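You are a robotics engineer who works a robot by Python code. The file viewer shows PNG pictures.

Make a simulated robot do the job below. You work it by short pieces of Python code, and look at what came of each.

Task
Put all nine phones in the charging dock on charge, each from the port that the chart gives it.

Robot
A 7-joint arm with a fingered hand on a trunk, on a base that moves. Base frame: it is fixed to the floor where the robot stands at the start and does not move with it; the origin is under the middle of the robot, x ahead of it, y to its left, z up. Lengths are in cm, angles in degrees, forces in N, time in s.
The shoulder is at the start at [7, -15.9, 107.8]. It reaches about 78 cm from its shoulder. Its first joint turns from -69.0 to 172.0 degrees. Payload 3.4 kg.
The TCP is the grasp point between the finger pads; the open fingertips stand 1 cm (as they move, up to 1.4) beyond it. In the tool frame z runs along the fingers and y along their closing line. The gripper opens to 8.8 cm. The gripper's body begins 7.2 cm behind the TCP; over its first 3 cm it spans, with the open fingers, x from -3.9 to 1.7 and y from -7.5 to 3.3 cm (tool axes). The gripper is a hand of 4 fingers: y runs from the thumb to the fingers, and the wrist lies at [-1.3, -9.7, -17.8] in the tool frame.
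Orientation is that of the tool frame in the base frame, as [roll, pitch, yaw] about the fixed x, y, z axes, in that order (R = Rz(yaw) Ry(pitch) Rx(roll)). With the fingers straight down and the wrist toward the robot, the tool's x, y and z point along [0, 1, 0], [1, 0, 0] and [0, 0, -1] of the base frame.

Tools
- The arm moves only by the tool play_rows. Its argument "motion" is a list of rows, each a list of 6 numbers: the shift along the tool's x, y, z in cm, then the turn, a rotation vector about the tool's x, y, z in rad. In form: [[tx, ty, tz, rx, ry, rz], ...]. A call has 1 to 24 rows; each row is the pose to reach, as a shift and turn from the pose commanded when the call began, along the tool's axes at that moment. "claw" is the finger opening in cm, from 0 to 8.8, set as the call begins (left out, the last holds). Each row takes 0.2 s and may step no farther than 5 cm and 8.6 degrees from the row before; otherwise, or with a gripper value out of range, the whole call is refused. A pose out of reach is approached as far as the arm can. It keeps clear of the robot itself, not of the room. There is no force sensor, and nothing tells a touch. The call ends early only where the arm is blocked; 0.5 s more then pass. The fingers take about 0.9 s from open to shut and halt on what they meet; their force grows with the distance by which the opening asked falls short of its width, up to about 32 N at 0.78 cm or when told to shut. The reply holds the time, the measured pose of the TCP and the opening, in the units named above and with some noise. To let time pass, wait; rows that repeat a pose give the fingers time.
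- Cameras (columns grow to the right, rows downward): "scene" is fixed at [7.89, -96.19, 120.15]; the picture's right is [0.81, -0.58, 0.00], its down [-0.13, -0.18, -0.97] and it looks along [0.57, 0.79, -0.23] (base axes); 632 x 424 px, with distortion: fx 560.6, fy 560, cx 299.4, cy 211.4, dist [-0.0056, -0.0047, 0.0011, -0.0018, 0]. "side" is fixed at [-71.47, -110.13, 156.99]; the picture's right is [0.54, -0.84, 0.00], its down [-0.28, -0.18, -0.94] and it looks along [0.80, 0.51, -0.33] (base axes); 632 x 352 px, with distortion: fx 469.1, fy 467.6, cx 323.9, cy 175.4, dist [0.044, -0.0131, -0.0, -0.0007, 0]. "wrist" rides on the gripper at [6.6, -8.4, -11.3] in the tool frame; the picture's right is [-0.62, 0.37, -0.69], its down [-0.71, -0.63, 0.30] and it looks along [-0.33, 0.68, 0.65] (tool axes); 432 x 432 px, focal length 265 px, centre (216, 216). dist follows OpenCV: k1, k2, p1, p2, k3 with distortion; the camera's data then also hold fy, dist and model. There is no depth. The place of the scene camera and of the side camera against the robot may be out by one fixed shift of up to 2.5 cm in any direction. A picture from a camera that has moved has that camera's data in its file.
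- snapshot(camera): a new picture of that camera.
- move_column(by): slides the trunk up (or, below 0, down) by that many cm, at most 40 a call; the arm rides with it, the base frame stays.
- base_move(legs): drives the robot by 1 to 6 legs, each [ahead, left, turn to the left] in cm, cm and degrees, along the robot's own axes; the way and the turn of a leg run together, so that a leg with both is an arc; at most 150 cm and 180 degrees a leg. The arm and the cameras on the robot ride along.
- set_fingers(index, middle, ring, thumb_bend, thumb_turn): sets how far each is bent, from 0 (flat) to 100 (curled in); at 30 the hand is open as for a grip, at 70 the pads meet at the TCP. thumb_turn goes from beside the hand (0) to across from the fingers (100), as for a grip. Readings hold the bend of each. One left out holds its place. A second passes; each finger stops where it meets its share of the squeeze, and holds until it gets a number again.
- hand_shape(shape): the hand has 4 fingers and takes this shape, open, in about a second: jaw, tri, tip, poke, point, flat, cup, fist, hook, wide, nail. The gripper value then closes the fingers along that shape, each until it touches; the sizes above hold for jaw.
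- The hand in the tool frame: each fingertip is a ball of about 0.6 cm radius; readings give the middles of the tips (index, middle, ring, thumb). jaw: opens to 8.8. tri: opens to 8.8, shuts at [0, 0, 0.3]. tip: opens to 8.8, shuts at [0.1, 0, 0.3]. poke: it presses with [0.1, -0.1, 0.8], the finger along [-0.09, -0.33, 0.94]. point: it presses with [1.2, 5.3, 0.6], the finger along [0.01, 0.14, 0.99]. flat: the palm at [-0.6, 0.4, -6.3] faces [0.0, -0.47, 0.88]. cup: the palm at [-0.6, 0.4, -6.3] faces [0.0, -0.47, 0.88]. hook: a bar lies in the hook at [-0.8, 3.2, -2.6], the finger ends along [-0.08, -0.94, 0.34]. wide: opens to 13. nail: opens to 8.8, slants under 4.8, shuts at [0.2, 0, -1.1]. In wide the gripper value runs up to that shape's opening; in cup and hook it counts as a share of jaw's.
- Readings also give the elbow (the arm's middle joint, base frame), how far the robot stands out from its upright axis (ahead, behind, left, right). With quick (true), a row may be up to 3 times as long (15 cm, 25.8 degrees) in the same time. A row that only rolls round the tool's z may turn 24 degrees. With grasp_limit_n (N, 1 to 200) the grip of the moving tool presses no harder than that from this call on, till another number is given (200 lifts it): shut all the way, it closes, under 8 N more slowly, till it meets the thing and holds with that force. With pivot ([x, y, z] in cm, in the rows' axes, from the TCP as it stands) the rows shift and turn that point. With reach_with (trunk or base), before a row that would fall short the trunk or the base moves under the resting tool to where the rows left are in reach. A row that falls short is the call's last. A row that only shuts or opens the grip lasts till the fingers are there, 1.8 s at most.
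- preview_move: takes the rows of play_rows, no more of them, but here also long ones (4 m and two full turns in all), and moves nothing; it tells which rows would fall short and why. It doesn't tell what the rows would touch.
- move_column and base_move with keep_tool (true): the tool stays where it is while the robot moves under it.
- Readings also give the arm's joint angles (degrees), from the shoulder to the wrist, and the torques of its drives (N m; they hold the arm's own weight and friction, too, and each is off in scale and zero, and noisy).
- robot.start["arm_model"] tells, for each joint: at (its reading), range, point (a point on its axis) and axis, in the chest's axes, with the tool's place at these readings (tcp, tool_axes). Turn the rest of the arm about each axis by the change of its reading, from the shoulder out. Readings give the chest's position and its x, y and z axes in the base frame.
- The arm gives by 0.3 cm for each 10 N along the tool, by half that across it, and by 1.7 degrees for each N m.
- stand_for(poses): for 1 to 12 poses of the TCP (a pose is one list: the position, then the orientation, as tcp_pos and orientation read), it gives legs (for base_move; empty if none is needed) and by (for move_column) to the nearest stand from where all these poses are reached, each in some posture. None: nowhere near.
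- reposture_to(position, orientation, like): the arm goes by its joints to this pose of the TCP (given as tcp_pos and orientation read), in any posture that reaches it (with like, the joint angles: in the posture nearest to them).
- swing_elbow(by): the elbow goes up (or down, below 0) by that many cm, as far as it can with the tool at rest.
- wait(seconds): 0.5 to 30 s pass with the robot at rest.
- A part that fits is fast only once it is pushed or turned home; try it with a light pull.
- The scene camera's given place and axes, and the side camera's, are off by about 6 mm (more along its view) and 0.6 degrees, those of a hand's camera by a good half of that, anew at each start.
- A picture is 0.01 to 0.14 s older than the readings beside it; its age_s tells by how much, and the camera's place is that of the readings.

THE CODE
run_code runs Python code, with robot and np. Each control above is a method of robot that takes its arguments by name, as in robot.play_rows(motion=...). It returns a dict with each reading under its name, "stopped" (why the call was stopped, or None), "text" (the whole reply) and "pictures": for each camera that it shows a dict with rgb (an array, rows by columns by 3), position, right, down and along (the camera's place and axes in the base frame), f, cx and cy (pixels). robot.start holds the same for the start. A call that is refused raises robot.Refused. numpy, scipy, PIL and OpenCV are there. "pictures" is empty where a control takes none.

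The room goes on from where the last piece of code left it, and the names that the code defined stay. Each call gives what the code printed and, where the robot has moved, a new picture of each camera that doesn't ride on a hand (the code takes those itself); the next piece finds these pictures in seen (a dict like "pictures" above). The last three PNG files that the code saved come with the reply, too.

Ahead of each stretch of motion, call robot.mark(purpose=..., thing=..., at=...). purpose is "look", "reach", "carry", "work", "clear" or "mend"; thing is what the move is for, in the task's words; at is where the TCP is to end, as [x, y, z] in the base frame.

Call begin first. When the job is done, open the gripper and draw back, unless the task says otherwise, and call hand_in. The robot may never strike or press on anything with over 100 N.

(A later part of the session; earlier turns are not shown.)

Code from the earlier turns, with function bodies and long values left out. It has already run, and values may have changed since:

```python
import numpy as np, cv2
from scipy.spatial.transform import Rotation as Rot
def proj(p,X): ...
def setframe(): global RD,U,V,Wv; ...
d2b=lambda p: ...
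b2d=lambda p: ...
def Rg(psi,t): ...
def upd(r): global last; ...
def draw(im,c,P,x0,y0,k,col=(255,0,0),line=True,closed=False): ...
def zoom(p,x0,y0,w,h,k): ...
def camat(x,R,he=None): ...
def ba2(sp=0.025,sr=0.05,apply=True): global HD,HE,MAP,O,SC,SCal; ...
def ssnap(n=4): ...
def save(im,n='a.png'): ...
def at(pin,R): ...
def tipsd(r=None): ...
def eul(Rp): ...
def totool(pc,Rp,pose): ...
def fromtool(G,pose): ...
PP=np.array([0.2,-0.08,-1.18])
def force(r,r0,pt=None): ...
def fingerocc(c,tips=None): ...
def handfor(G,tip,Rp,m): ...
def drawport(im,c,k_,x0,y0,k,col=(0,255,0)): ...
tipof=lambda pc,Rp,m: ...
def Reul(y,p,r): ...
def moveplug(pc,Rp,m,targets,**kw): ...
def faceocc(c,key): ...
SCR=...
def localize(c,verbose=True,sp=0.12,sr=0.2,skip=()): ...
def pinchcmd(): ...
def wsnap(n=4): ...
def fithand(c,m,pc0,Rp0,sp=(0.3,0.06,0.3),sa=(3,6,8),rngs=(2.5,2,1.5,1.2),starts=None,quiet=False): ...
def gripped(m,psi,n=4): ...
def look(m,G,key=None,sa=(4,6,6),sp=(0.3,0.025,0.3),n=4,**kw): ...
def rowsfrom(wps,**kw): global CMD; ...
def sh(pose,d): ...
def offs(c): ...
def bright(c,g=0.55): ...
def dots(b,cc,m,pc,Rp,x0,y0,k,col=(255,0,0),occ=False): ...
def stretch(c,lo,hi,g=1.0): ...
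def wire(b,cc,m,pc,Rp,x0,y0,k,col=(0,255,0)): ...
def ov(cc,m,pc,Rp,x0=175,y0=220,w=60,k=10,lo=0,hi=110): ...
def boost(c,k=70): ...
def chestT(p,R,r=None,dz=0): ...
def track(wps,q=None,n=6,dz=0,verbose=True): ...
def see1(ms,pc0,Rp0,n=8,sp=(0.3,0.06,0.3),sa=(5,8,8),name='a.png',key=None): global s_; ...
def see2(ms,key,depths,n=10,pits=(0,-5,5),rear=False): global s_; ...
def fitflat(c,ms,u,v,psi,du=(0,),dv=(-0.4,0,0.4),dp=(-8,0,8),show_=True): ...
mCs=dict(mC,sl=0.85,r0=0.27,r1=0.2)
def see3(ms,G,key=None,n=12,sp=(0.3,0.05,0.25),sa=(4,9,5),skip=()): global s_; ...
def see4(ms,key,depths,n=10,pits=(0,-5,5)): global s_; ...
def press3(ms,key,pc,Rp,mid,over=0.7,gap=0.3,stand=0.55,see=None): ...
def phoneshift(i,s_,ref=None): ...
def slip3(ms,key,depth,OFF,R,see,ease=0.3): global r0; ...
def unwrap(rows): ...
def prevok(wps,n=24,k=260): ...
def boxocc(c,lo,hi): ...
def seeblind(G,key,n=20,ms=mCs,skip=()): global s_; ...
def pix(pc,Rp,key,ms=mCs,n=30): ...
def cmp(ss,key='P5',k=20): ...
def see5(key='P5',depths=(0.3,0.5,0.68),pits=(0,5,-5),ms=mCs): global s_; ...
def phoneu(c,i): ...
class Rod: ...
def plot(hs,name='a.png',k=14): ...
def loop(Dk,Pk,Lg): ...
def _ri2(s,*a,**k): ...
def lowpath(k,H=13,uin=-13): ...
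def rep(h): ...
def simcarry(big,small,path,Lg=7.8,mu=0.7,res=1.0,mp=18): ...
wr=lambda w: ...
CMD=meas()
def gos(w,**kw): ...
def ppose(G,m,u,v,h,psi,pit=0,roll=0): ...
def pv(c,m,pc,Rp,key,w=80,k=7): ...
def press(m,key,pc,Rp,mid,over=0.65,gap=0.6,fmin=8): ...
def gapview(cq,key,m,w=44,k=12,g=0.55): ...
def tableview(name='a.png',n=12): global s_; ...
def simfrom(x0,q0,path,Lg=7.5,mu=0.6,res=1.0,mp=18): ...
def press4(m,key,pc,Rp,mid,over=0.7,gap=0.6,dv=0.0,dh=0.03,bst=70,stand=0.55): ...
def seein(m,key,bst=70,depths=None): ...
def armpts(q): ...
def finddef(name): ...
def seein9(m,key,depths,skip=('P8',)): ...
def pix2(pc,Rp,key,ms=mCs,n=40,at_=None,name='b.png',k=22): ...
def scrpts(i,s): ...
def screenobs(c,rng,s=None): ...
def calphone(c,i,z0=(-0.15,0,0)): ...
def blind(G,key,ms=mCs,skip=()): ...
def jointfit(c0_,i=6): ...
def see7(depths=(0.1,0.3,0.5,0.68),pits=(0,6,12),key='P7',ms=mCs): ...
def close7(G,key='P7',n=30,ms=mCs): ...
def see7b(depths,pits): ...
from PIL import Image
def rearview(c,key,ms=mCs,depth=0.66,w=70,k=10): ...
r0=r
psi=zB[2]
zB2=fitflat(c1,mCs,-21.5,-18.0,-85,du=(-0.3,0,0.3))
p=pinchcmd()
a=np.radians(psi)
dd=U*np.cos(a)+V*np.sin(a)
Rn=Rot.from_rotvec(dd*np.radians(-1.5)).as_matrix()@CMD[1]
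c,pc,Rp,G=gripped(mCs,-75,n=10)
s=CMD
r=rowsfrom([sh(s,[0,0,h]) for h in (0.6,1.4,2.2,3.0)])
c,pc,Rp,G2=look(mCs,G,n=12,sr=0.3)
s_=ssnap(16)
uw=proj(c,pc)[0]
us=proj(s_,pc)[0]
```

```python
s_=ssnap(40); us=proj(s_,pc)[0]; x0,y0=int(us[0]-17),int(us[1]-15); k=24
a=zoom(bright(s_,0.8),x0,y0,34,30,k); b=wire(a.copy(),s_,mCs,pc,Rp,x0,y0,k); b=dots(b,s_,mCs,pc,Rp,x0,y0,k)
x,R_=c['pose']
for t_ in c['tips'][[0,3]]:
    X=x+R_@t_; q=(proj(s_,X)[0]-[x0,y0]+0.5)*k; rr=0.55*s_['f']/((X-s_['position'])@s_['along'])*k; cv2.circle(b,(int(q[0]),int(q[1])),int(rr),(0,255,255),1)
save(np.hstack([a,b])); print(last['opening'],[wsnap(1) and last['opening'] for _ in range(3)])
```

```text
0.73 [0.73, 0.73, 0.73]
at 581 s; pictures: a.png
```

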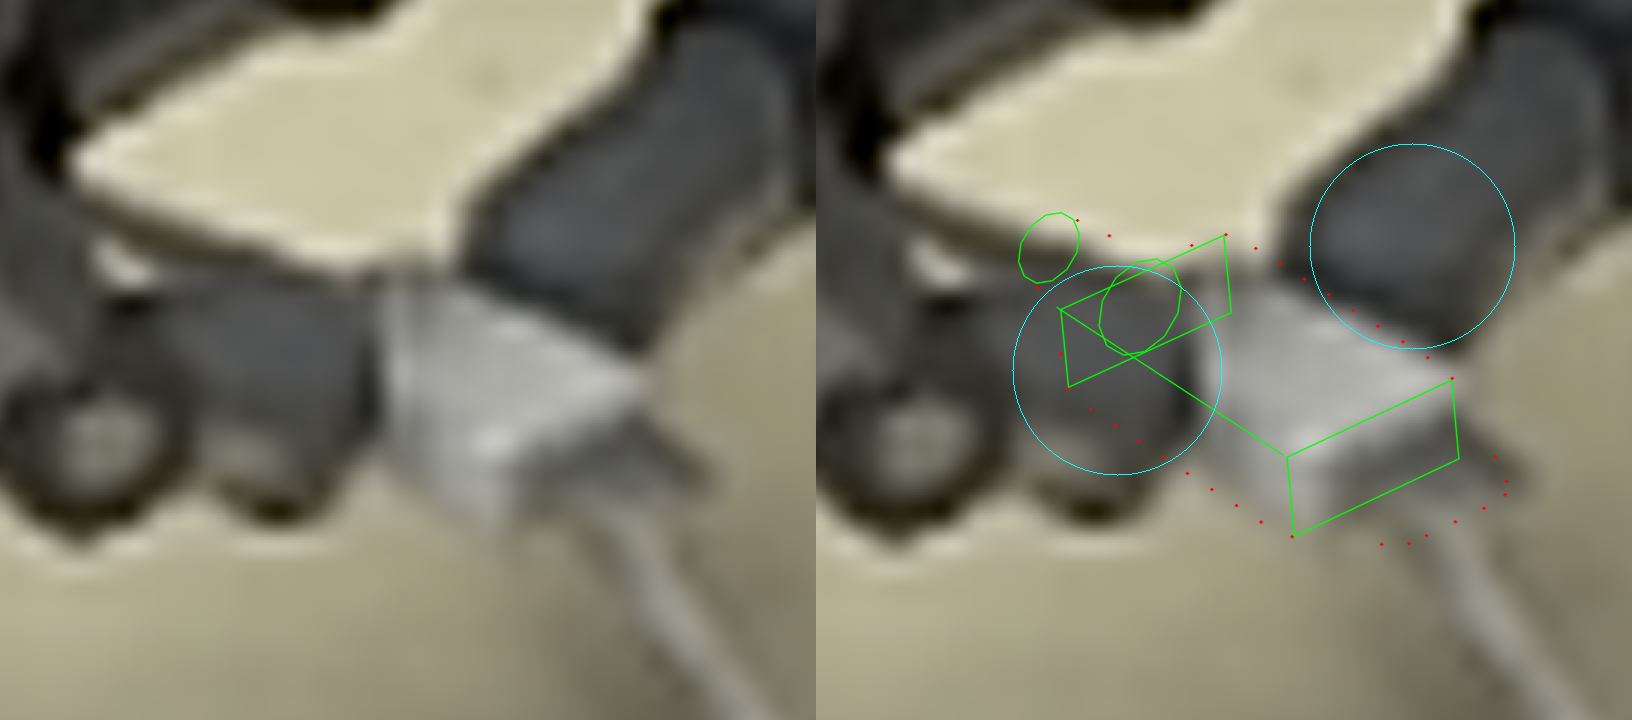

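```python
G=G2; P=MAP['P9']
fin=handfor(G,P+[-1.3,0,0.1],Reul(0,16,0),mCs)
w=[handfor(G,[-17.5,-20.6,6.4],Reul(-52,3,4),mCs),handfor(G,[-9.5,-19.9,7.6],Reul(-16,10,1),mCs),handfor(G,P+[-3.5,0,0.15],Reul(-1,15,0),mCs),fin]
print(prevok(w)); q=track(w); print(armpts(q)); cam=camat(*fin); print('cam',b2d(cam['position']))
r=gos(w,step=2.6,astep=5.5); r0=r
c,pc,Rp,G2=close7(G,'P9')
```

```text
(12, 'every row is in reach')
[-18.9 -19.2   5.6] [109  20  34  83 116  89   9] err 0.00 worst 0.00 margin 26
[-11.4 -19.6   6.5] [112  13  28  85  94  78  -7] err 0.00 worst 0.00 margin 36
[ -5.9 -19.4   6.2] [109  14  29  82  80  72 -12] err 0.00 worst 0.00 margin 37
[ -3.7 -19.5   6.1] [106  14  31  75  78  72 -16] err 0.00 worst 0.00 margin 37
([[-57.8, -13.0, 34.2], [-30.8, -18.6, 39.5], [-11.4, -7.4, 20.5]], array([ -3.6, -19.6,   6.2]))
cam [-1.97 -9.33 17.69]
rows 15 t 584.2 tcp [ -3.55 -19.33   6.25] err [0.11 0.15 0.14] ang 0.20 open 0.72 q [112, 0, 13, 76, 96, 58, -15]
loc: tcp shift [ 0.01 -0.16 -0.11] rot [ 0.06 -0.18  0.26] sd [0.04 0.01 0.02] {'P8': 0.2, 'T1': 1.6} edges 33 0.12
fit d [ 0.03  0.   -0.02  1.25  1.09 -0.58] sd [1.69 1.08 1.08] rms 0.28 score 0.58
tip [ -1.75 -19.23   7.33] [-0.38 14.6   1.25] pinch [-0.14  0.17  0.35] open 0.72 offs [-0.13  0.01 -0.04]
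at 584 s; pictures: scene, side, a.png
```

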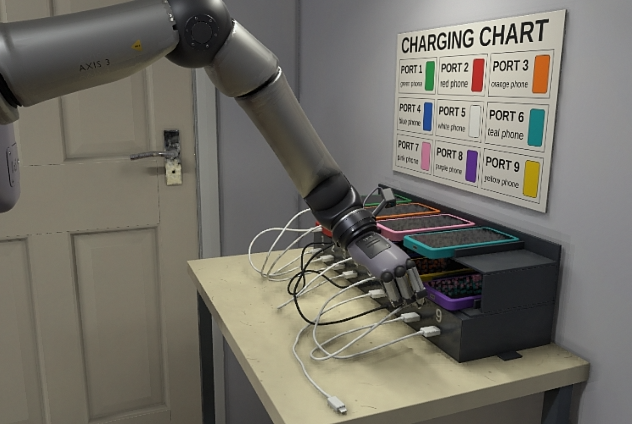

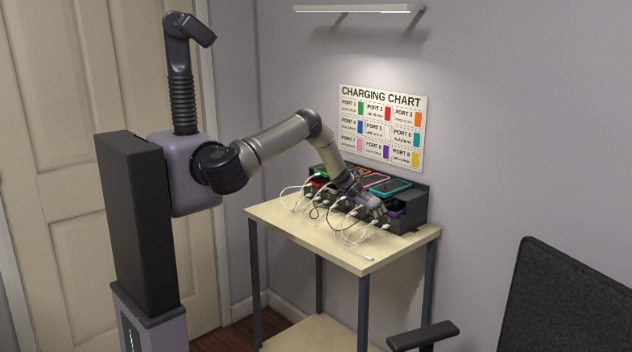

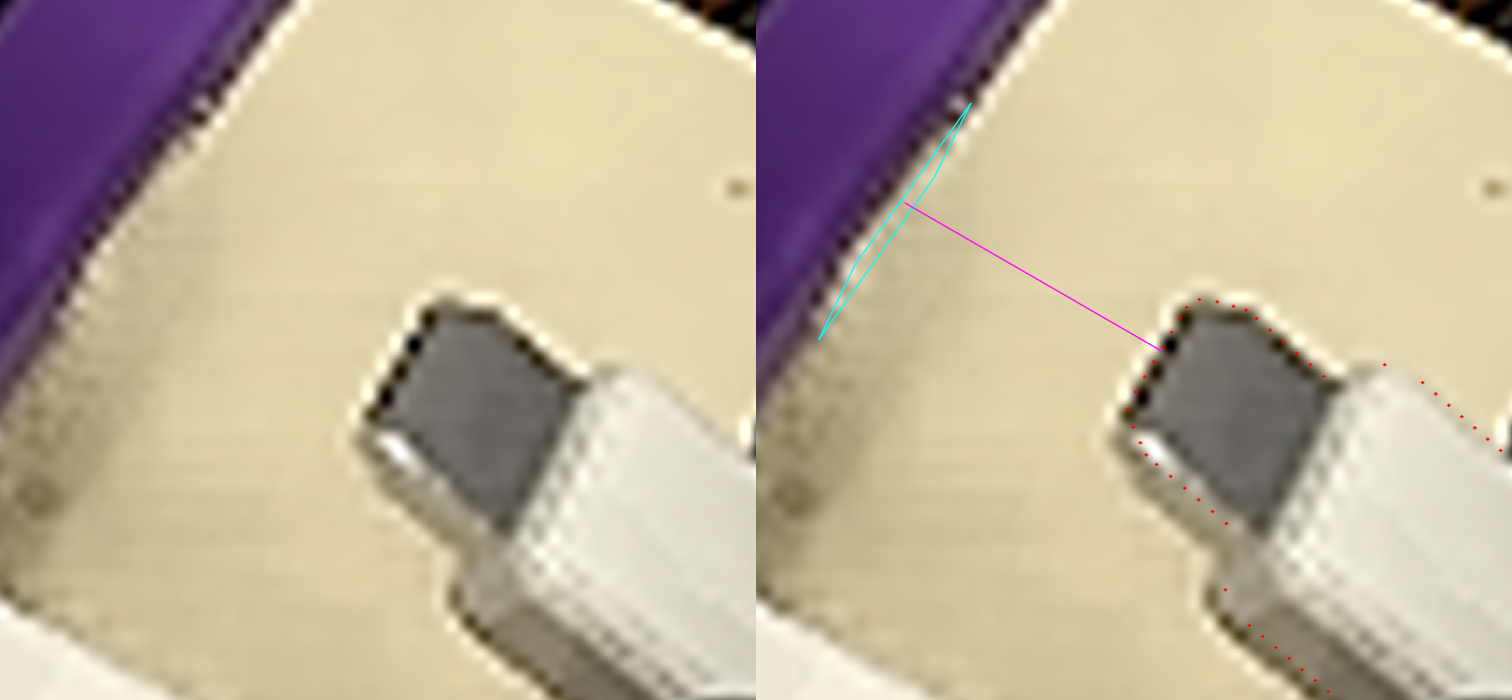

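```python
G=G2
s2=pix2(pc,Rp,'P9',n=40,k=22)
save(np.array(Image.fromarray(c['rgb']).resize((864,864),Image.LANCZOS)),'c.png')
```

```text
at 584 s; pictures: b.png, c.png
```

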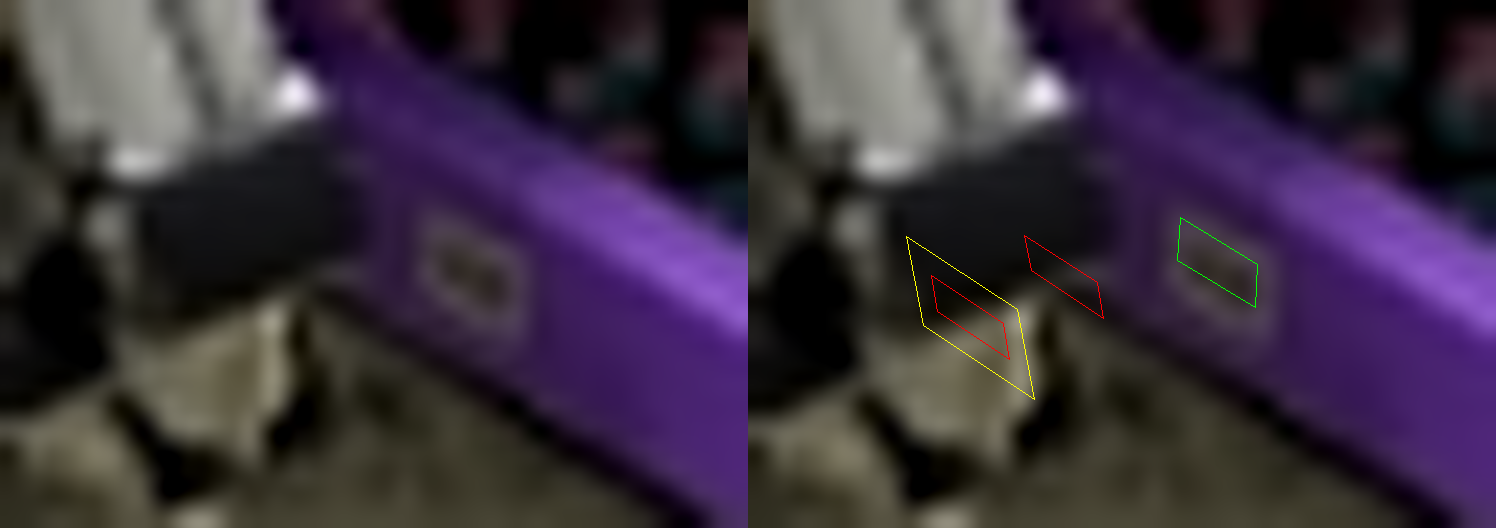

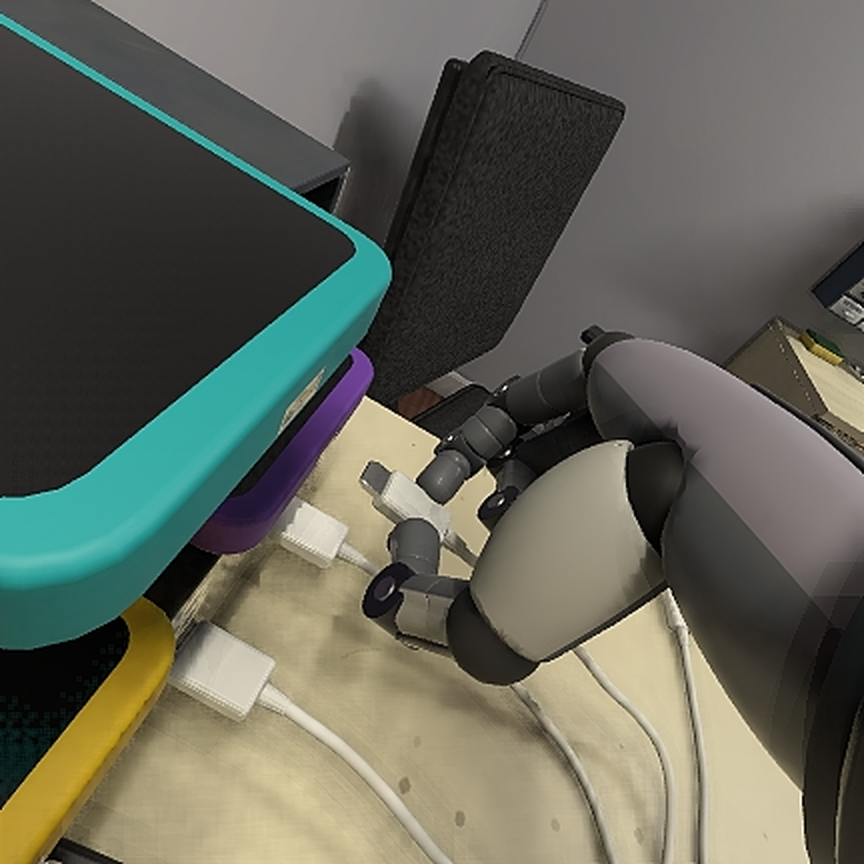

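```python
r=moveplug(pc,Rp,mCs,[(P+[-0.25,0,0.13],Reul(0,20.5,0))],step=0.45,astep=2.5,hold=1); r0=r
c,pc,Rp,G2=close7(G,'P9')
s2=pix2(pc,Rp,'P9',n=30,k=22)
```

```text
rows 4 t 585.2 tcp [ -2.46 -19.39   6.2 ] err [0.19 0.1  0.23] ang 0.21 open 0.72 q [110, -2, 11, 75, 92, 57, -7]
loc: tcp shift [-0.07 -0.1  -0.22] rot [-0.07 -0.24  0.06] sd [0.02 0.01 0.02] {'P8': 0.2, 'T1': 1.2} edges 54 0.09
fit d [-0.   -0.   -0.01  0.66  0.6  -0.04] sd [1.7  1.06 1.08] rms 0.19 score 0.59
tip [ -0.86 -19.2    7.32] [-0.16 19.89  0.58] pinch [-0.15  0.17  0.36] open 0.72 offs [-0.13 -0.01 -0.01]
at 585 s; pictures: scene, side, a.png, b.png
```

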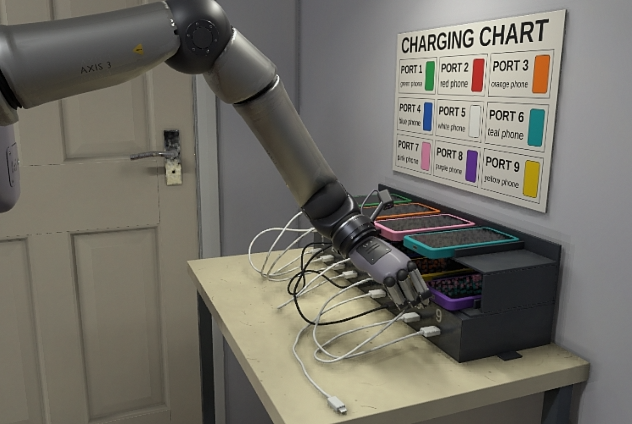

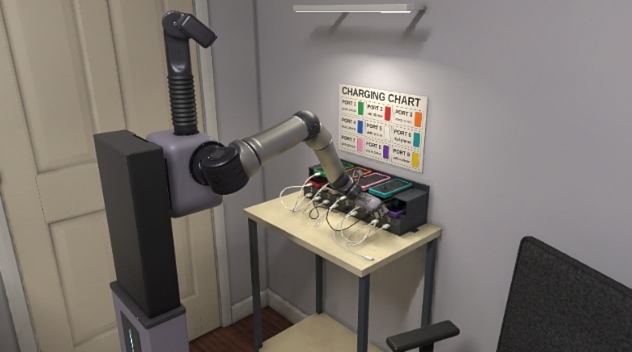

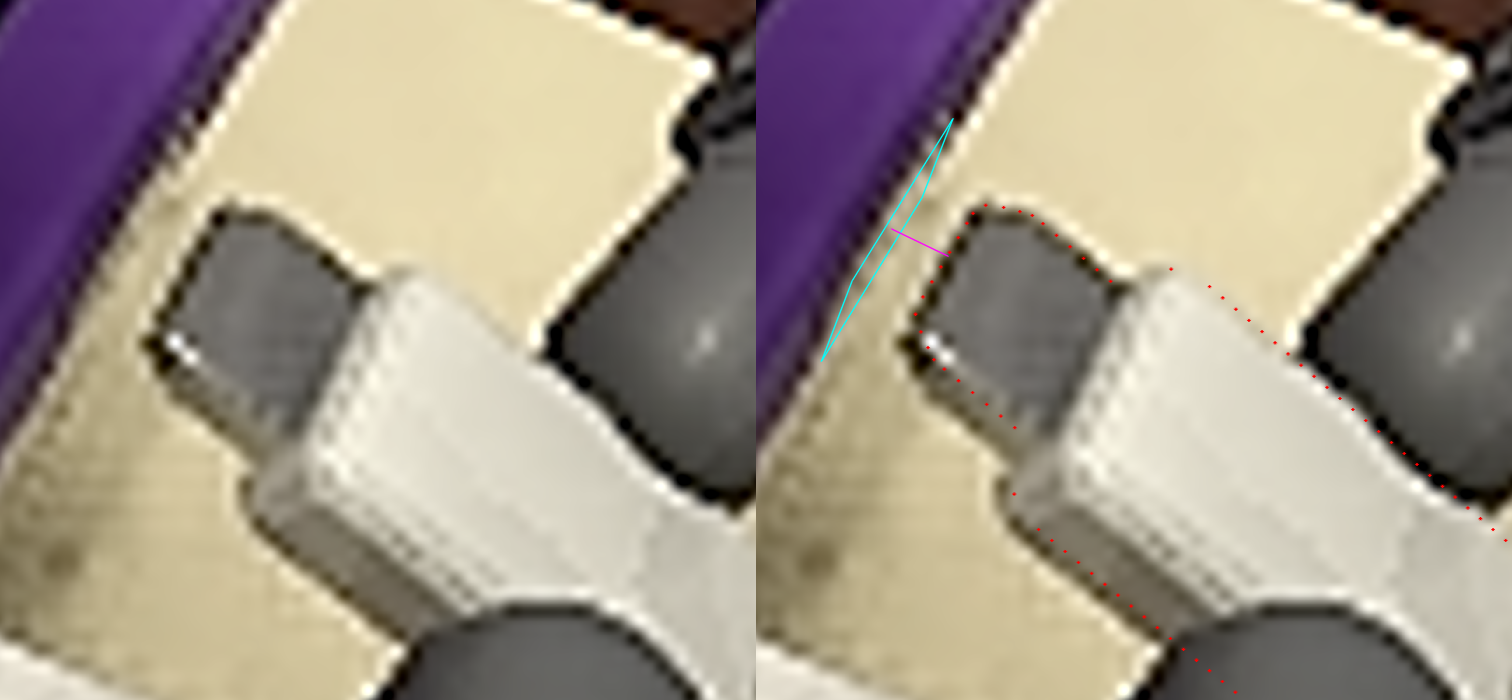

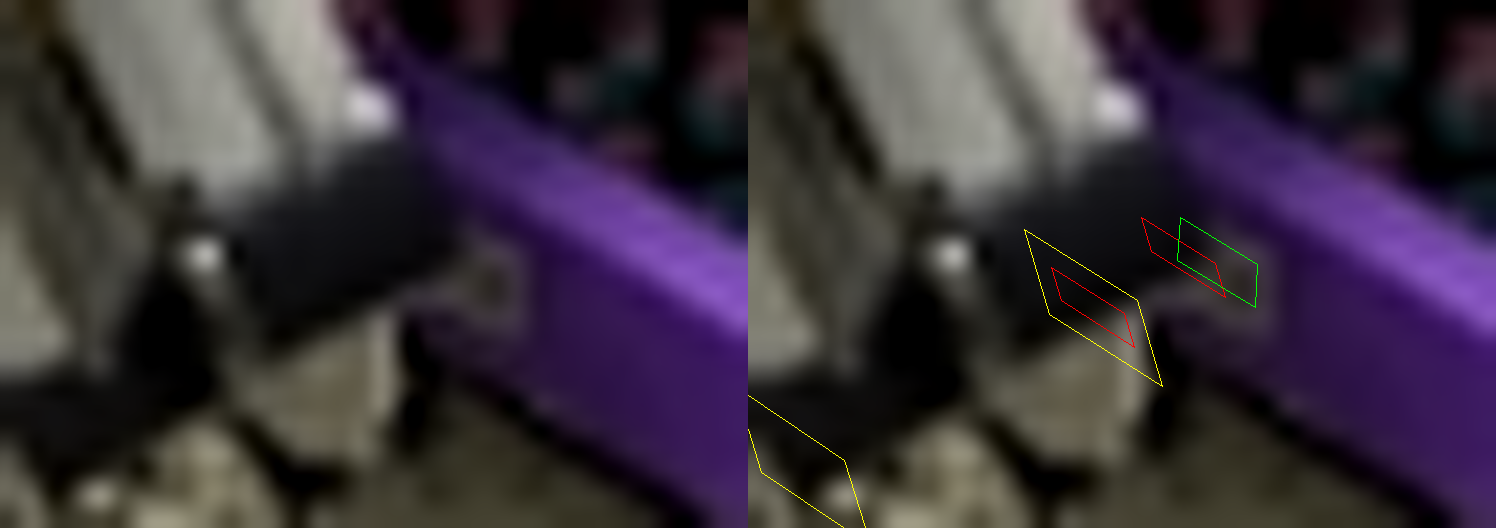

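```python
G=G2; s=CMD
robot.mark(purpose='work',thing='plug of the cable from port 8 into the purple phone',at=at(P+[-1.7,0,0],CMD[1])[0].tolist())
r=rowsfrom([sh(s,[0.12,0,0.07]),sh(s,[0.3,0,0.07]),sh(s,[0.48,0,0.06]),sh(s,[0.48,0,0.06])]); print(force(r,r0,PP)[0],r['opening'])
c,pc,Rp,G2=close7(G,'P9')
```

```text
[-2.01  0.04 -0.64] 0.72
loc: tcp shift [ 0.02 -0.04 -0.11] rot [-0.04 -0.24  0.12] sd [0.04 0.01 0.02] {'P8': 2.4, 'T1': 1.2} edges 34 0.19
fit d [-0.03  0.   -0.03 -1.26 -1.47  0.32] sd [1.76 1.19 1.16] rms 0.25 score 0.58
tip [ -0.46 -19.23   7.39] [ 0.2  21.3  -0.77] pinch [-0.16  0.19  0.41] open 0.72 offs [-0.09  0.04 -0.02]
at 586 s; pictures: scene, side, a.png
```

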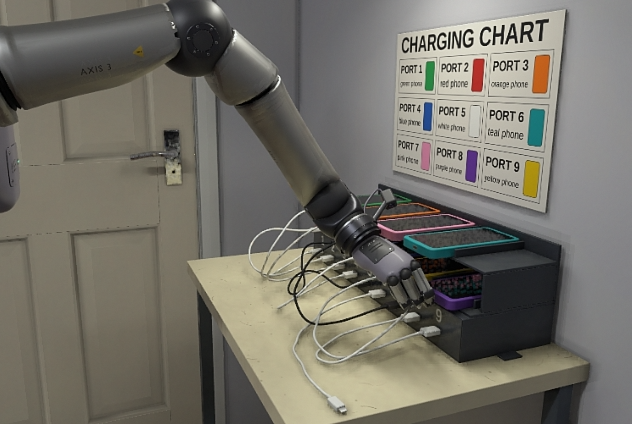

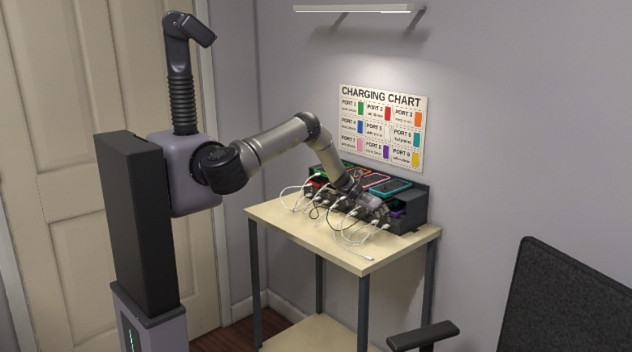

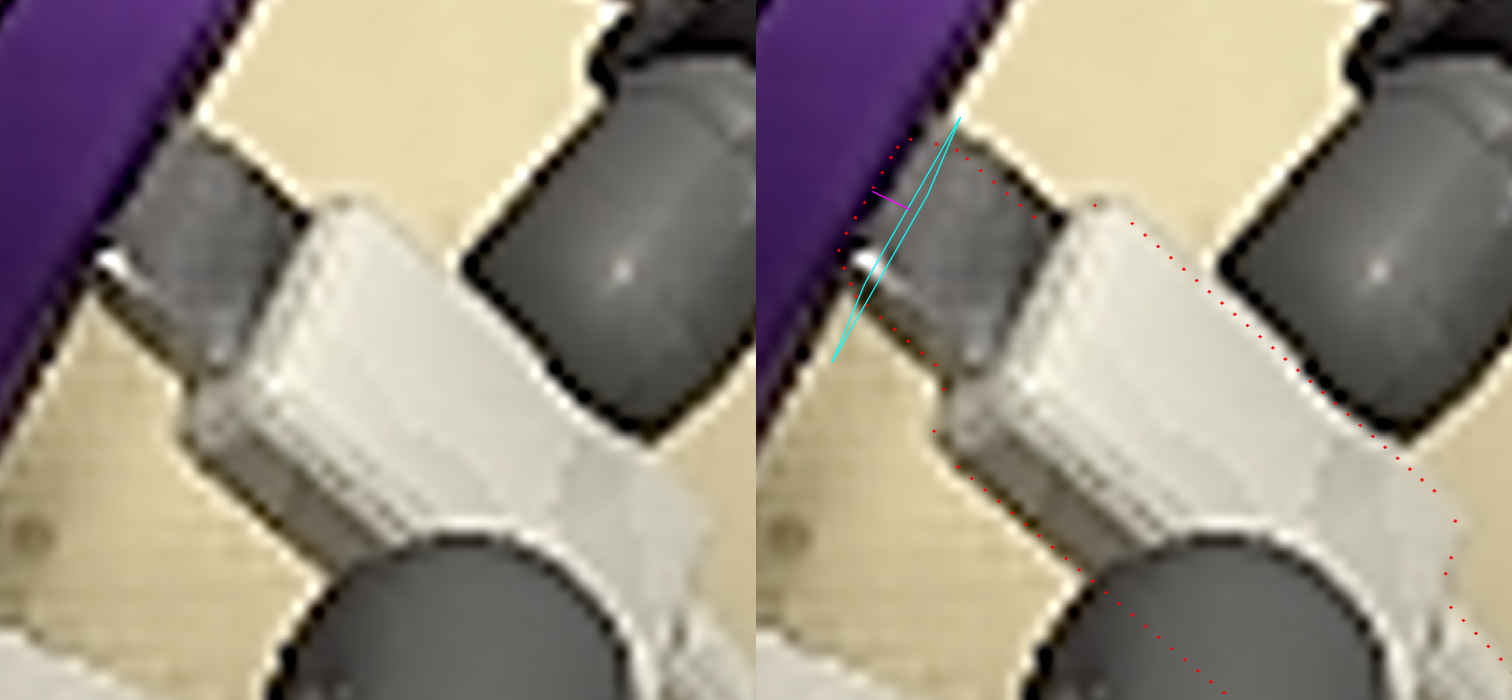

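```python
def close9(G,key='P9',n=30,ms=mCs,skip=('P8',)):
    c=fingerocc(localize(wsnap(n),sr=0.3,skip=(key,)+skip)); boost(c,80)
    c=faceocc(c,key); x,R=c['pose']; mid=x+R@c['tips'][[0,3]].mean(0); P=MAP[key]
    pc,Rp=fithand(c,ms,*fromtool(G,c['pose']),sp=(0.25,0.03,0.2),sa=(3,8,2)); print('tip',tipof(pc,Rp,ms),eul(Rp),'pinch',(mid-pc)@Rp,'open',last['opening'],'offs',offs(c),'tips',b2d(x+c['tips'][[0,3]]@R.T).round(2).tolist())
    uw=proj(c,d2b(P+[-0.8,0,0]))[0]; x0,y0=int(uw[0]-22),int(uw[1]-22); a=zoom(stretch(c,20,235,0.8),x0,y0,54,50,14); b=dots(a.copy(),c,ms,pc,Rp,x0,y0,14); drawport(b,c,key,x0,y0,14,(0,255,255))
    tp=tipof(pc,Rp,ms); draw(b,c,d2b(np.array([tp,[P[0],tp[1],tp[2]]])),x0,y0,14,(255,0,255)); save(np.hstack([a,b])); return c,pc,Rp,totool(pc,Rp,c['pose'])
c,pc,Rp,G2=close9(G)
s=CMD
r=rowsfrom([sh(s,[0.02,0,-0.08]),sh(s,[0.06,0,-0.15]),sh(s,[0.1,0,-0.15])]); print(force(r,r0,PP)[0],r['opening'])
c,pc,Rp,G2=close9(G2)
```

```text
loc: tcp shift [ 0.01 -0.04 -0.11] rot [-0.05 -0.31  0.09] sd [0.04 0.01 0.02] {'T1': 1.1} edges 34 0.14
fit d [-0.03  0.   -0.03 -1.32 -1.47  0.39] sd [1.76 1.19 1.16] rms 0.26 score 0.60
tip [ -0.47 -19.23   7.39] [ 0.22 21.28 -0.91] pinch [-0.16  0.19  0.41] open 0.72 offs [-0.08  0.04 -0.02] tips [[-2.33, -20.06, 7.19], [-2.49, -18.02, 6.97]]
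[-2.33 -0.58 -0.84] 0.72
loc: tcp shift [ 0.08  0.   -0.15] rot [-0.11 -0.42  0.04] sd [0.05 0.01 0.02] {'T1': 0.7} edges 34 0.13
fit d [-0.01 -0.    0.02 -0.13 -3.65 -0.17] sd [1.77 1.17 1.14] rms 0.16 score 0.60
tip [ -0.47 -19.23   7.41] [ 0.06 24.92 -1.1 ] pinch [-0.13  0.19  0.4 ] open 0.72 offs [-0.03  0.03 -0.07] tips [[-2.27, -20.05, 7.08], [-2.43, -18.01, 6.86]]
at 587 s; pictures: scene, side, a.png
```

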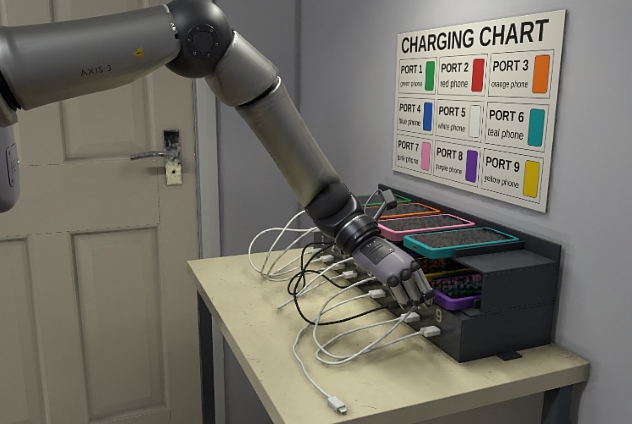

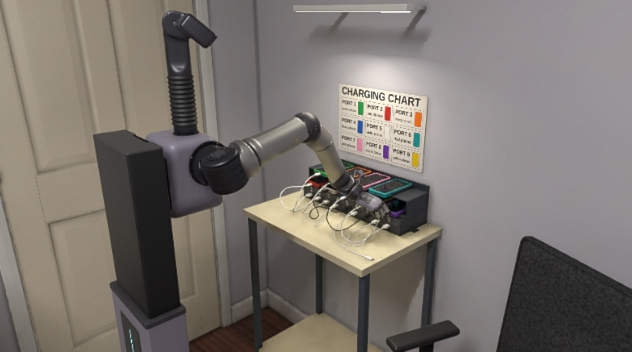

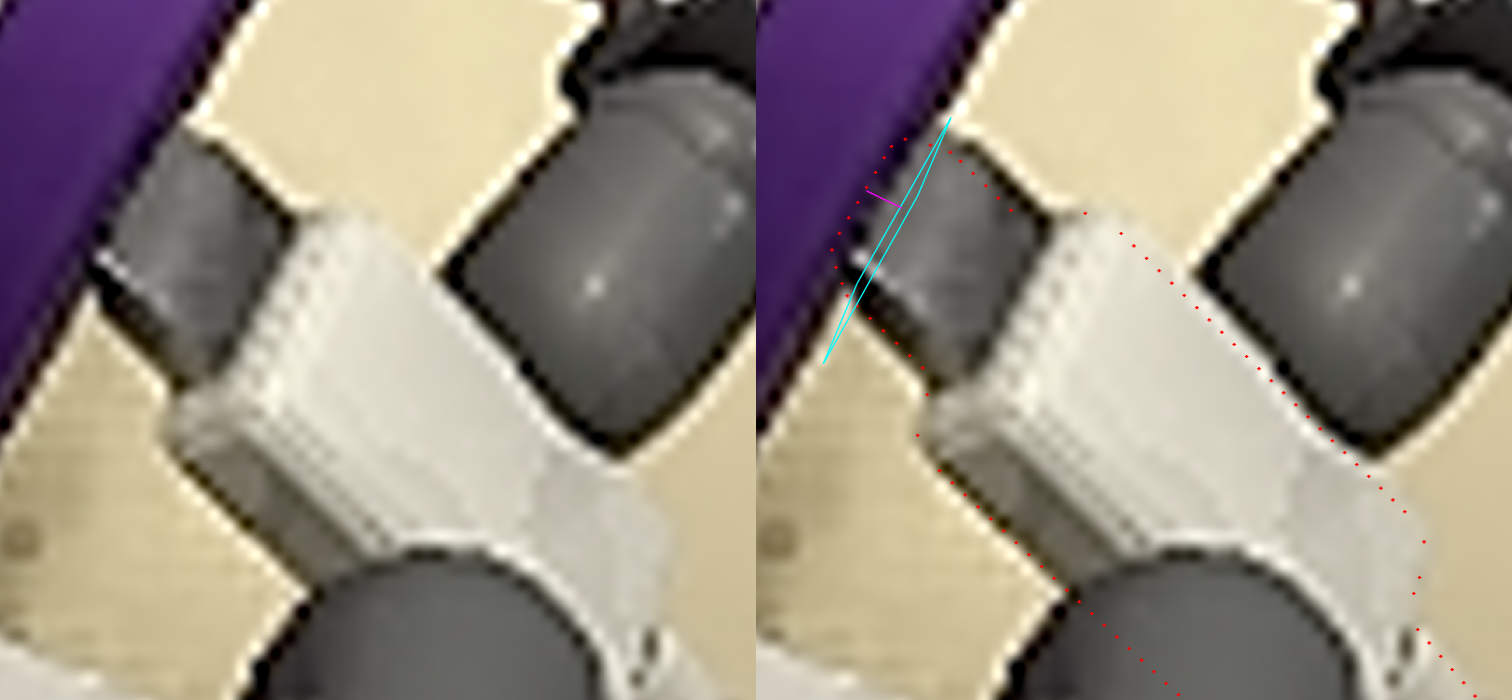

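```python
s=CMD
r=rowsfrom([sh(s,[0.0,0,0.15]),sh(s,[0.0,0,0.32]),sh(s,[0.0,0,0.5]),sh(s,[0.0,0,0.5])]); print(force(r,r0,PP)[0],r['opening'])
Gq=(G2[0],G2[1]@Rot.from_euler('y',12,degrees=True).as_matrix())
c,pc,Rp,G2=close9(Gq)
```

```text
[-0.21  0.17  0.23] 0.73
loc: tcp shift [-0.03 -0.1  -0.07] rot [-0.13 -0.35  0.06] sd [0.04 0.02 0.02] {'T1': 0.9} edges 34 0.14
fit d [ 0.04  0.   -0.02 -0.57 -7.22 -0.06] sd [1.92 1.51 1.26] rms 0.23 score 0.45
tip [ -0.2  -19.26   7.77] [-0.   20.27 -1.61] pinch [-0.2   0.19  0.41] open 0.73 offs [-0.2   0.06 -0.07] tips [[-2.1, -20.08, 7.58], [-2.26, -18.04, 7.36]]
at 588 s; pictures: scene, side, a.png
```

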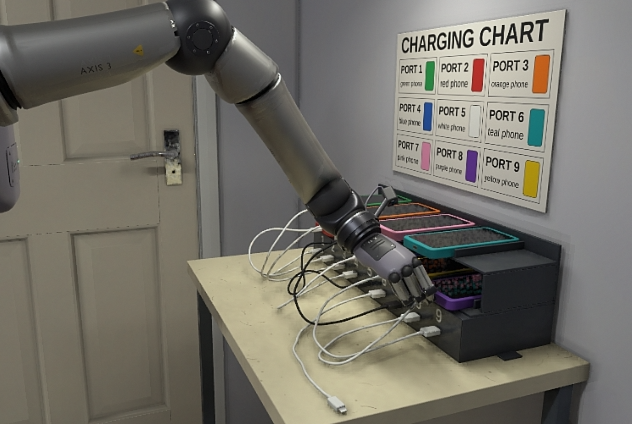

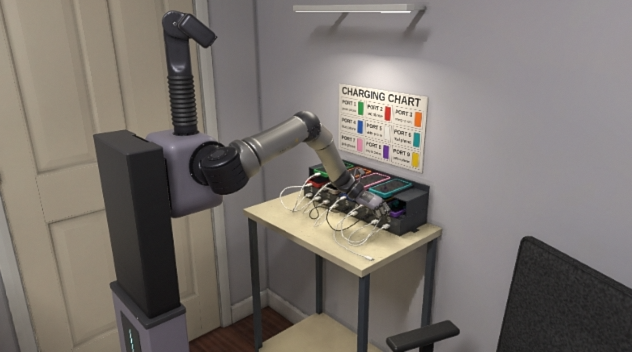

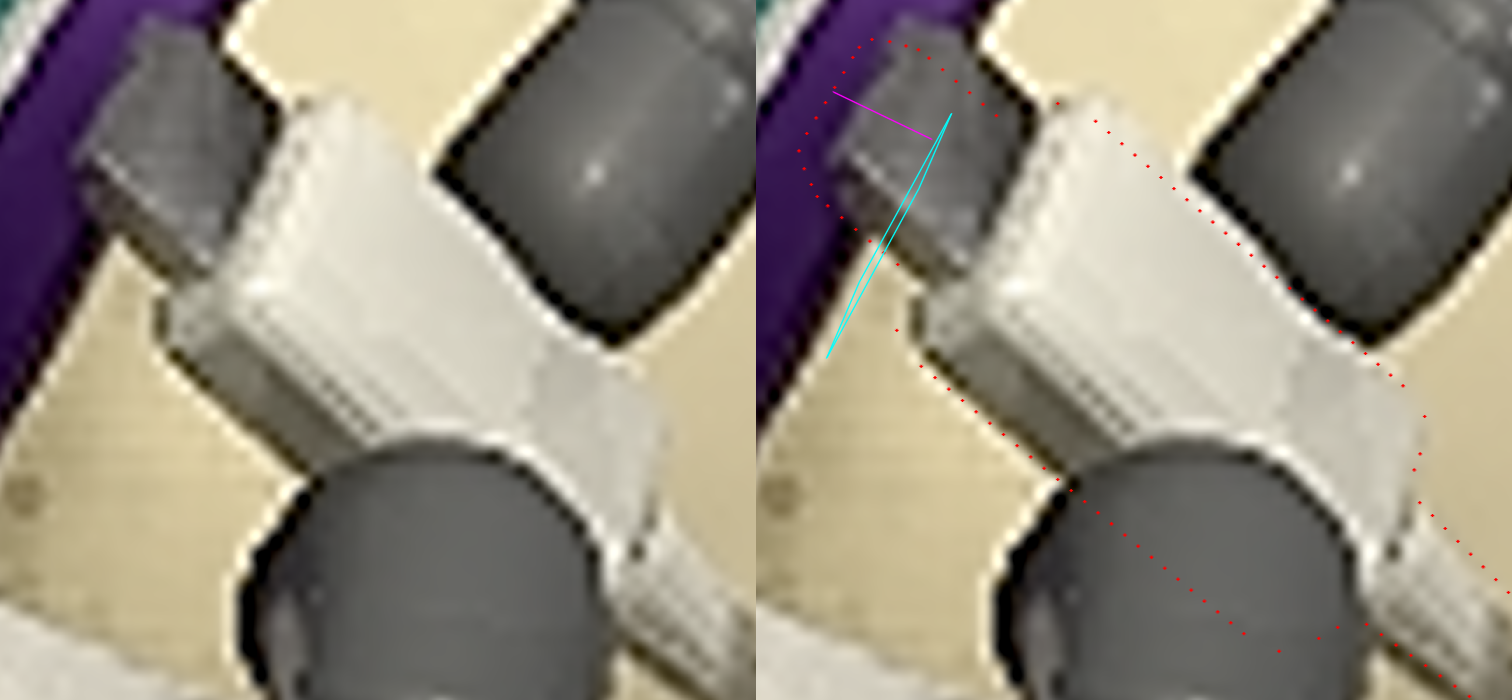

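```python
cam_t=(c['position']-c['pose'][0])@c['pose'][1]
los=(cam_t-G2[0]); los/=np.linalg.norm(los); print(cam_t,los,G2[0])
Gq=(G2[0]+0.245*los+[-0.04,0,0],G2[1]@Rot.from_euler('y',-4.5,degrees=True).as_matrix())
def close9(G,key='P9',n=30,ms=mCs,skip=('P8',),face=True,c=None):
    if c is None: c=fingerocc(localize(wsnap(n),sr=0.3,skip=(key,)+skip)); boost(c,80)
    if face: c=faceocc(c,key)
    x,R=c['pose']; mid=x+R@c['tips'][[0,3]].mean(0); P=MAP[key]
    pc,Rp=fithand(c,ms,*fromtool(G,c['pose']),sp=(0.25,0.03,0.2),sa=(3,8,2)); print('tip',tipof(pc,Rp,ms),eul(Rp),'pinch',(mid-pc)@Rp,'open',last['opening'],'offs',offs(c),'tips',b2d(x+c['tips'][[0,3]]@R.T).round(2).tolist())
    uw=proj(c,d2b(P+[-0.8,0,0]))[0]; x0,y0=int(uw[0]-24),int(uw[1]-26); a=zoom(stretch(c,20,235,0.8),x0,y0,58,56,13); b=dots(a.copy(),c,ms,pc,Rp,x0,y0,13); drawport(b,c,key,x0,y0,13,(0,255,255))
    tp=tipof(pc,Rp,ms); draw(b,c,d2b(np.array([tp,[P[0],tp[1],tp[2]]])),x0,y0,13,(255,0,255)); save(np.hstack([a,b])); return c,pc,Rp,totool(pc,Rp,c['pose'])
c,pc,Rp,G3=close9(Gq,face=False)
s2=pix2(pc,Rp,'P9',n=30,k=22)
```

```text
[  6.31  -8.58 -11.26] [ 0.4  -0.57 -0.72] [ 0.37 -0.18 -0.64]
loc: tcp shift [-0.03 -0.1  -0.07] rot [-0.13 -0.35  0.06] sd [0.04 0.02 0.02] {'T1': 0.9} edges 34 0.14
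fit d [-0.04 -0.    0.02 -1.85 -1.16  1.3 ] sd [1.74 1.23 1.14] rms 0.33 score 0.51
tip [ -0.34 -19.05   8.09] [ 1.64 25.86 -4.16] pinch [-0.16  0.02  0.25] open 0.73 offs [-0.2   0.06 -0.07] tips [[-2.1, -20.08, 7.58], [-2.26, -18.04, 7.36]]
at 588 s; pictures: a.png, b.png
```

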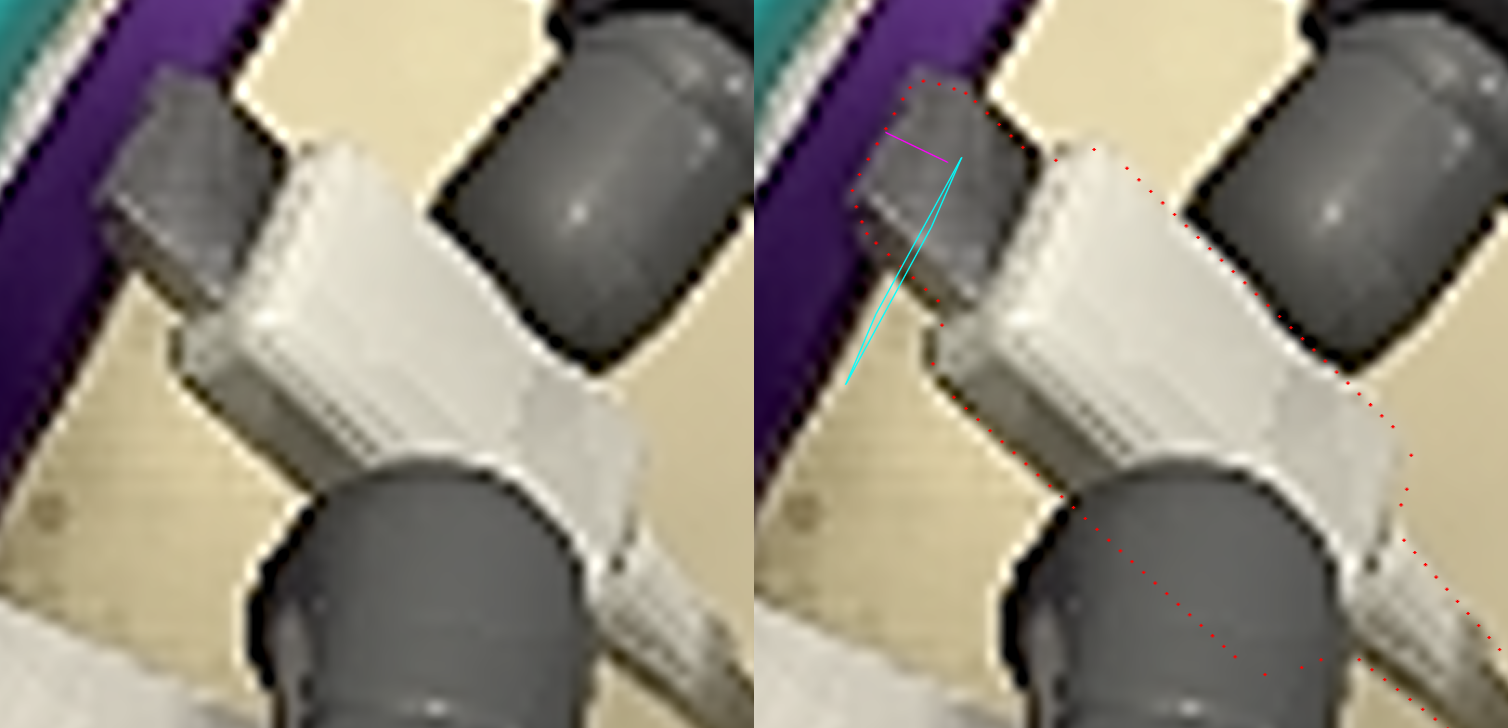

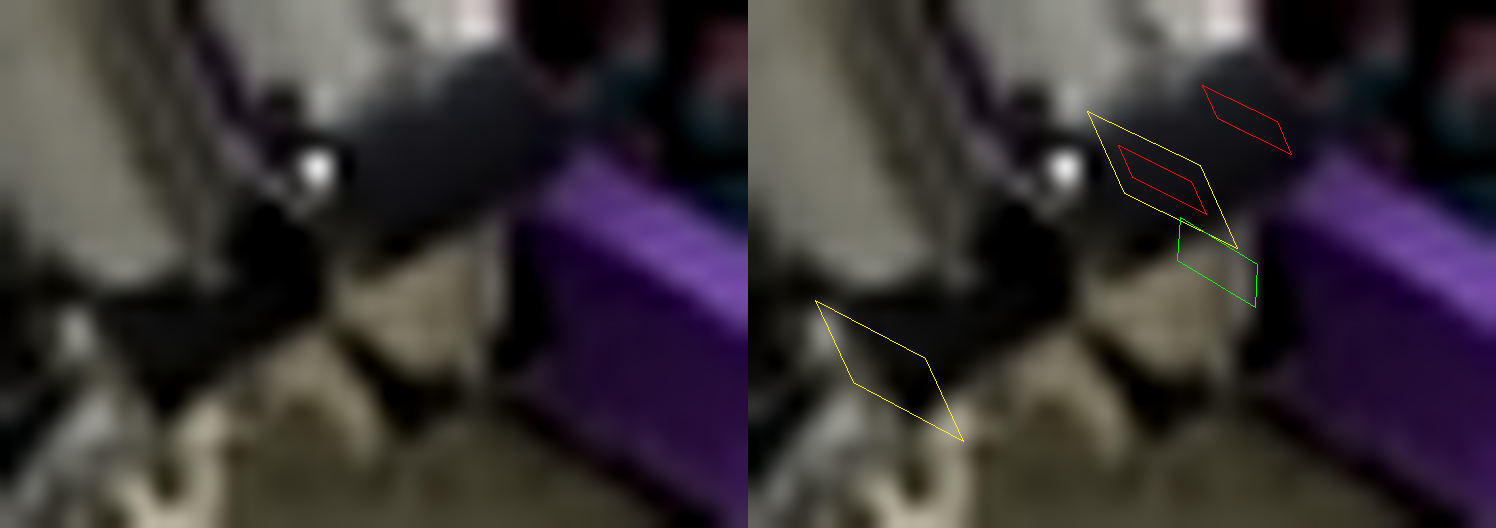

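```python
print(SCR)
G=G3
robot.mark(purpose='mend',thing='plug of the cable from port 8, back before the purple phone socket',at=handfor(G,P+[-0.3,0,0.06],Reul(0.8,21,-1.5),mCs)[0].tolist())
tp=tipof(pc,Rp,mCs)
r=moveplug(pc,Rp,mCs,[(tp+[-0.6,-0.02,0],Reul(1.4,24.5,-3.5)),(P+[-0.4,0.02,0.3],Reul(1,22,-2)),(P+[-0.3,0,0.06],Reul(0.8,21,-1.5))],step=0.4,astep=2.5,hold=1); r0=r
c,pc,Rp,G2=close9(G); print('cam',b2d(c['position']))
s2=pix2(pc,Rp,'P9',n=30,k=22)
```

```text
{'a': 3.3643893108561325, 'uf': 0.13278341580356878, 'r': 0.6284236478385701, 'z': 0.7013544955799299}
rows 5 t 589.2 tcp [ -2.65 -19.55   5.84] err [0.14 0.04 0.09] ang 0.17 open 0.72 q [110, 1, 13, 73, 95, 57, -15]
loc: tcp shift [-0.02 -0.08 -0.03] rot [-0.17 -0.29 -0.08] sd [0.04 0.02 0.02] {'T1': 0.7} edges 32 0.15
fit d [-0.   -0.    0.01 -1.24  0.95  0.68] sd [1.71 1.25 1.15] rms 0.31 score 0.51
tip [ -1.   -19.16   7.31] [ 1.27 20.35 -3.  ] pinch [-0.16  0.02  0.24] open 0.72 offs [-0.12  0.02 -0.06] tips [[-2.8, -20.2, 6.93], [-2.98, -18.15, 6.8]]
cam [-1.17 -9.63 17.55]
at 589 s; pictures: scene, side, a.png, b.png
```

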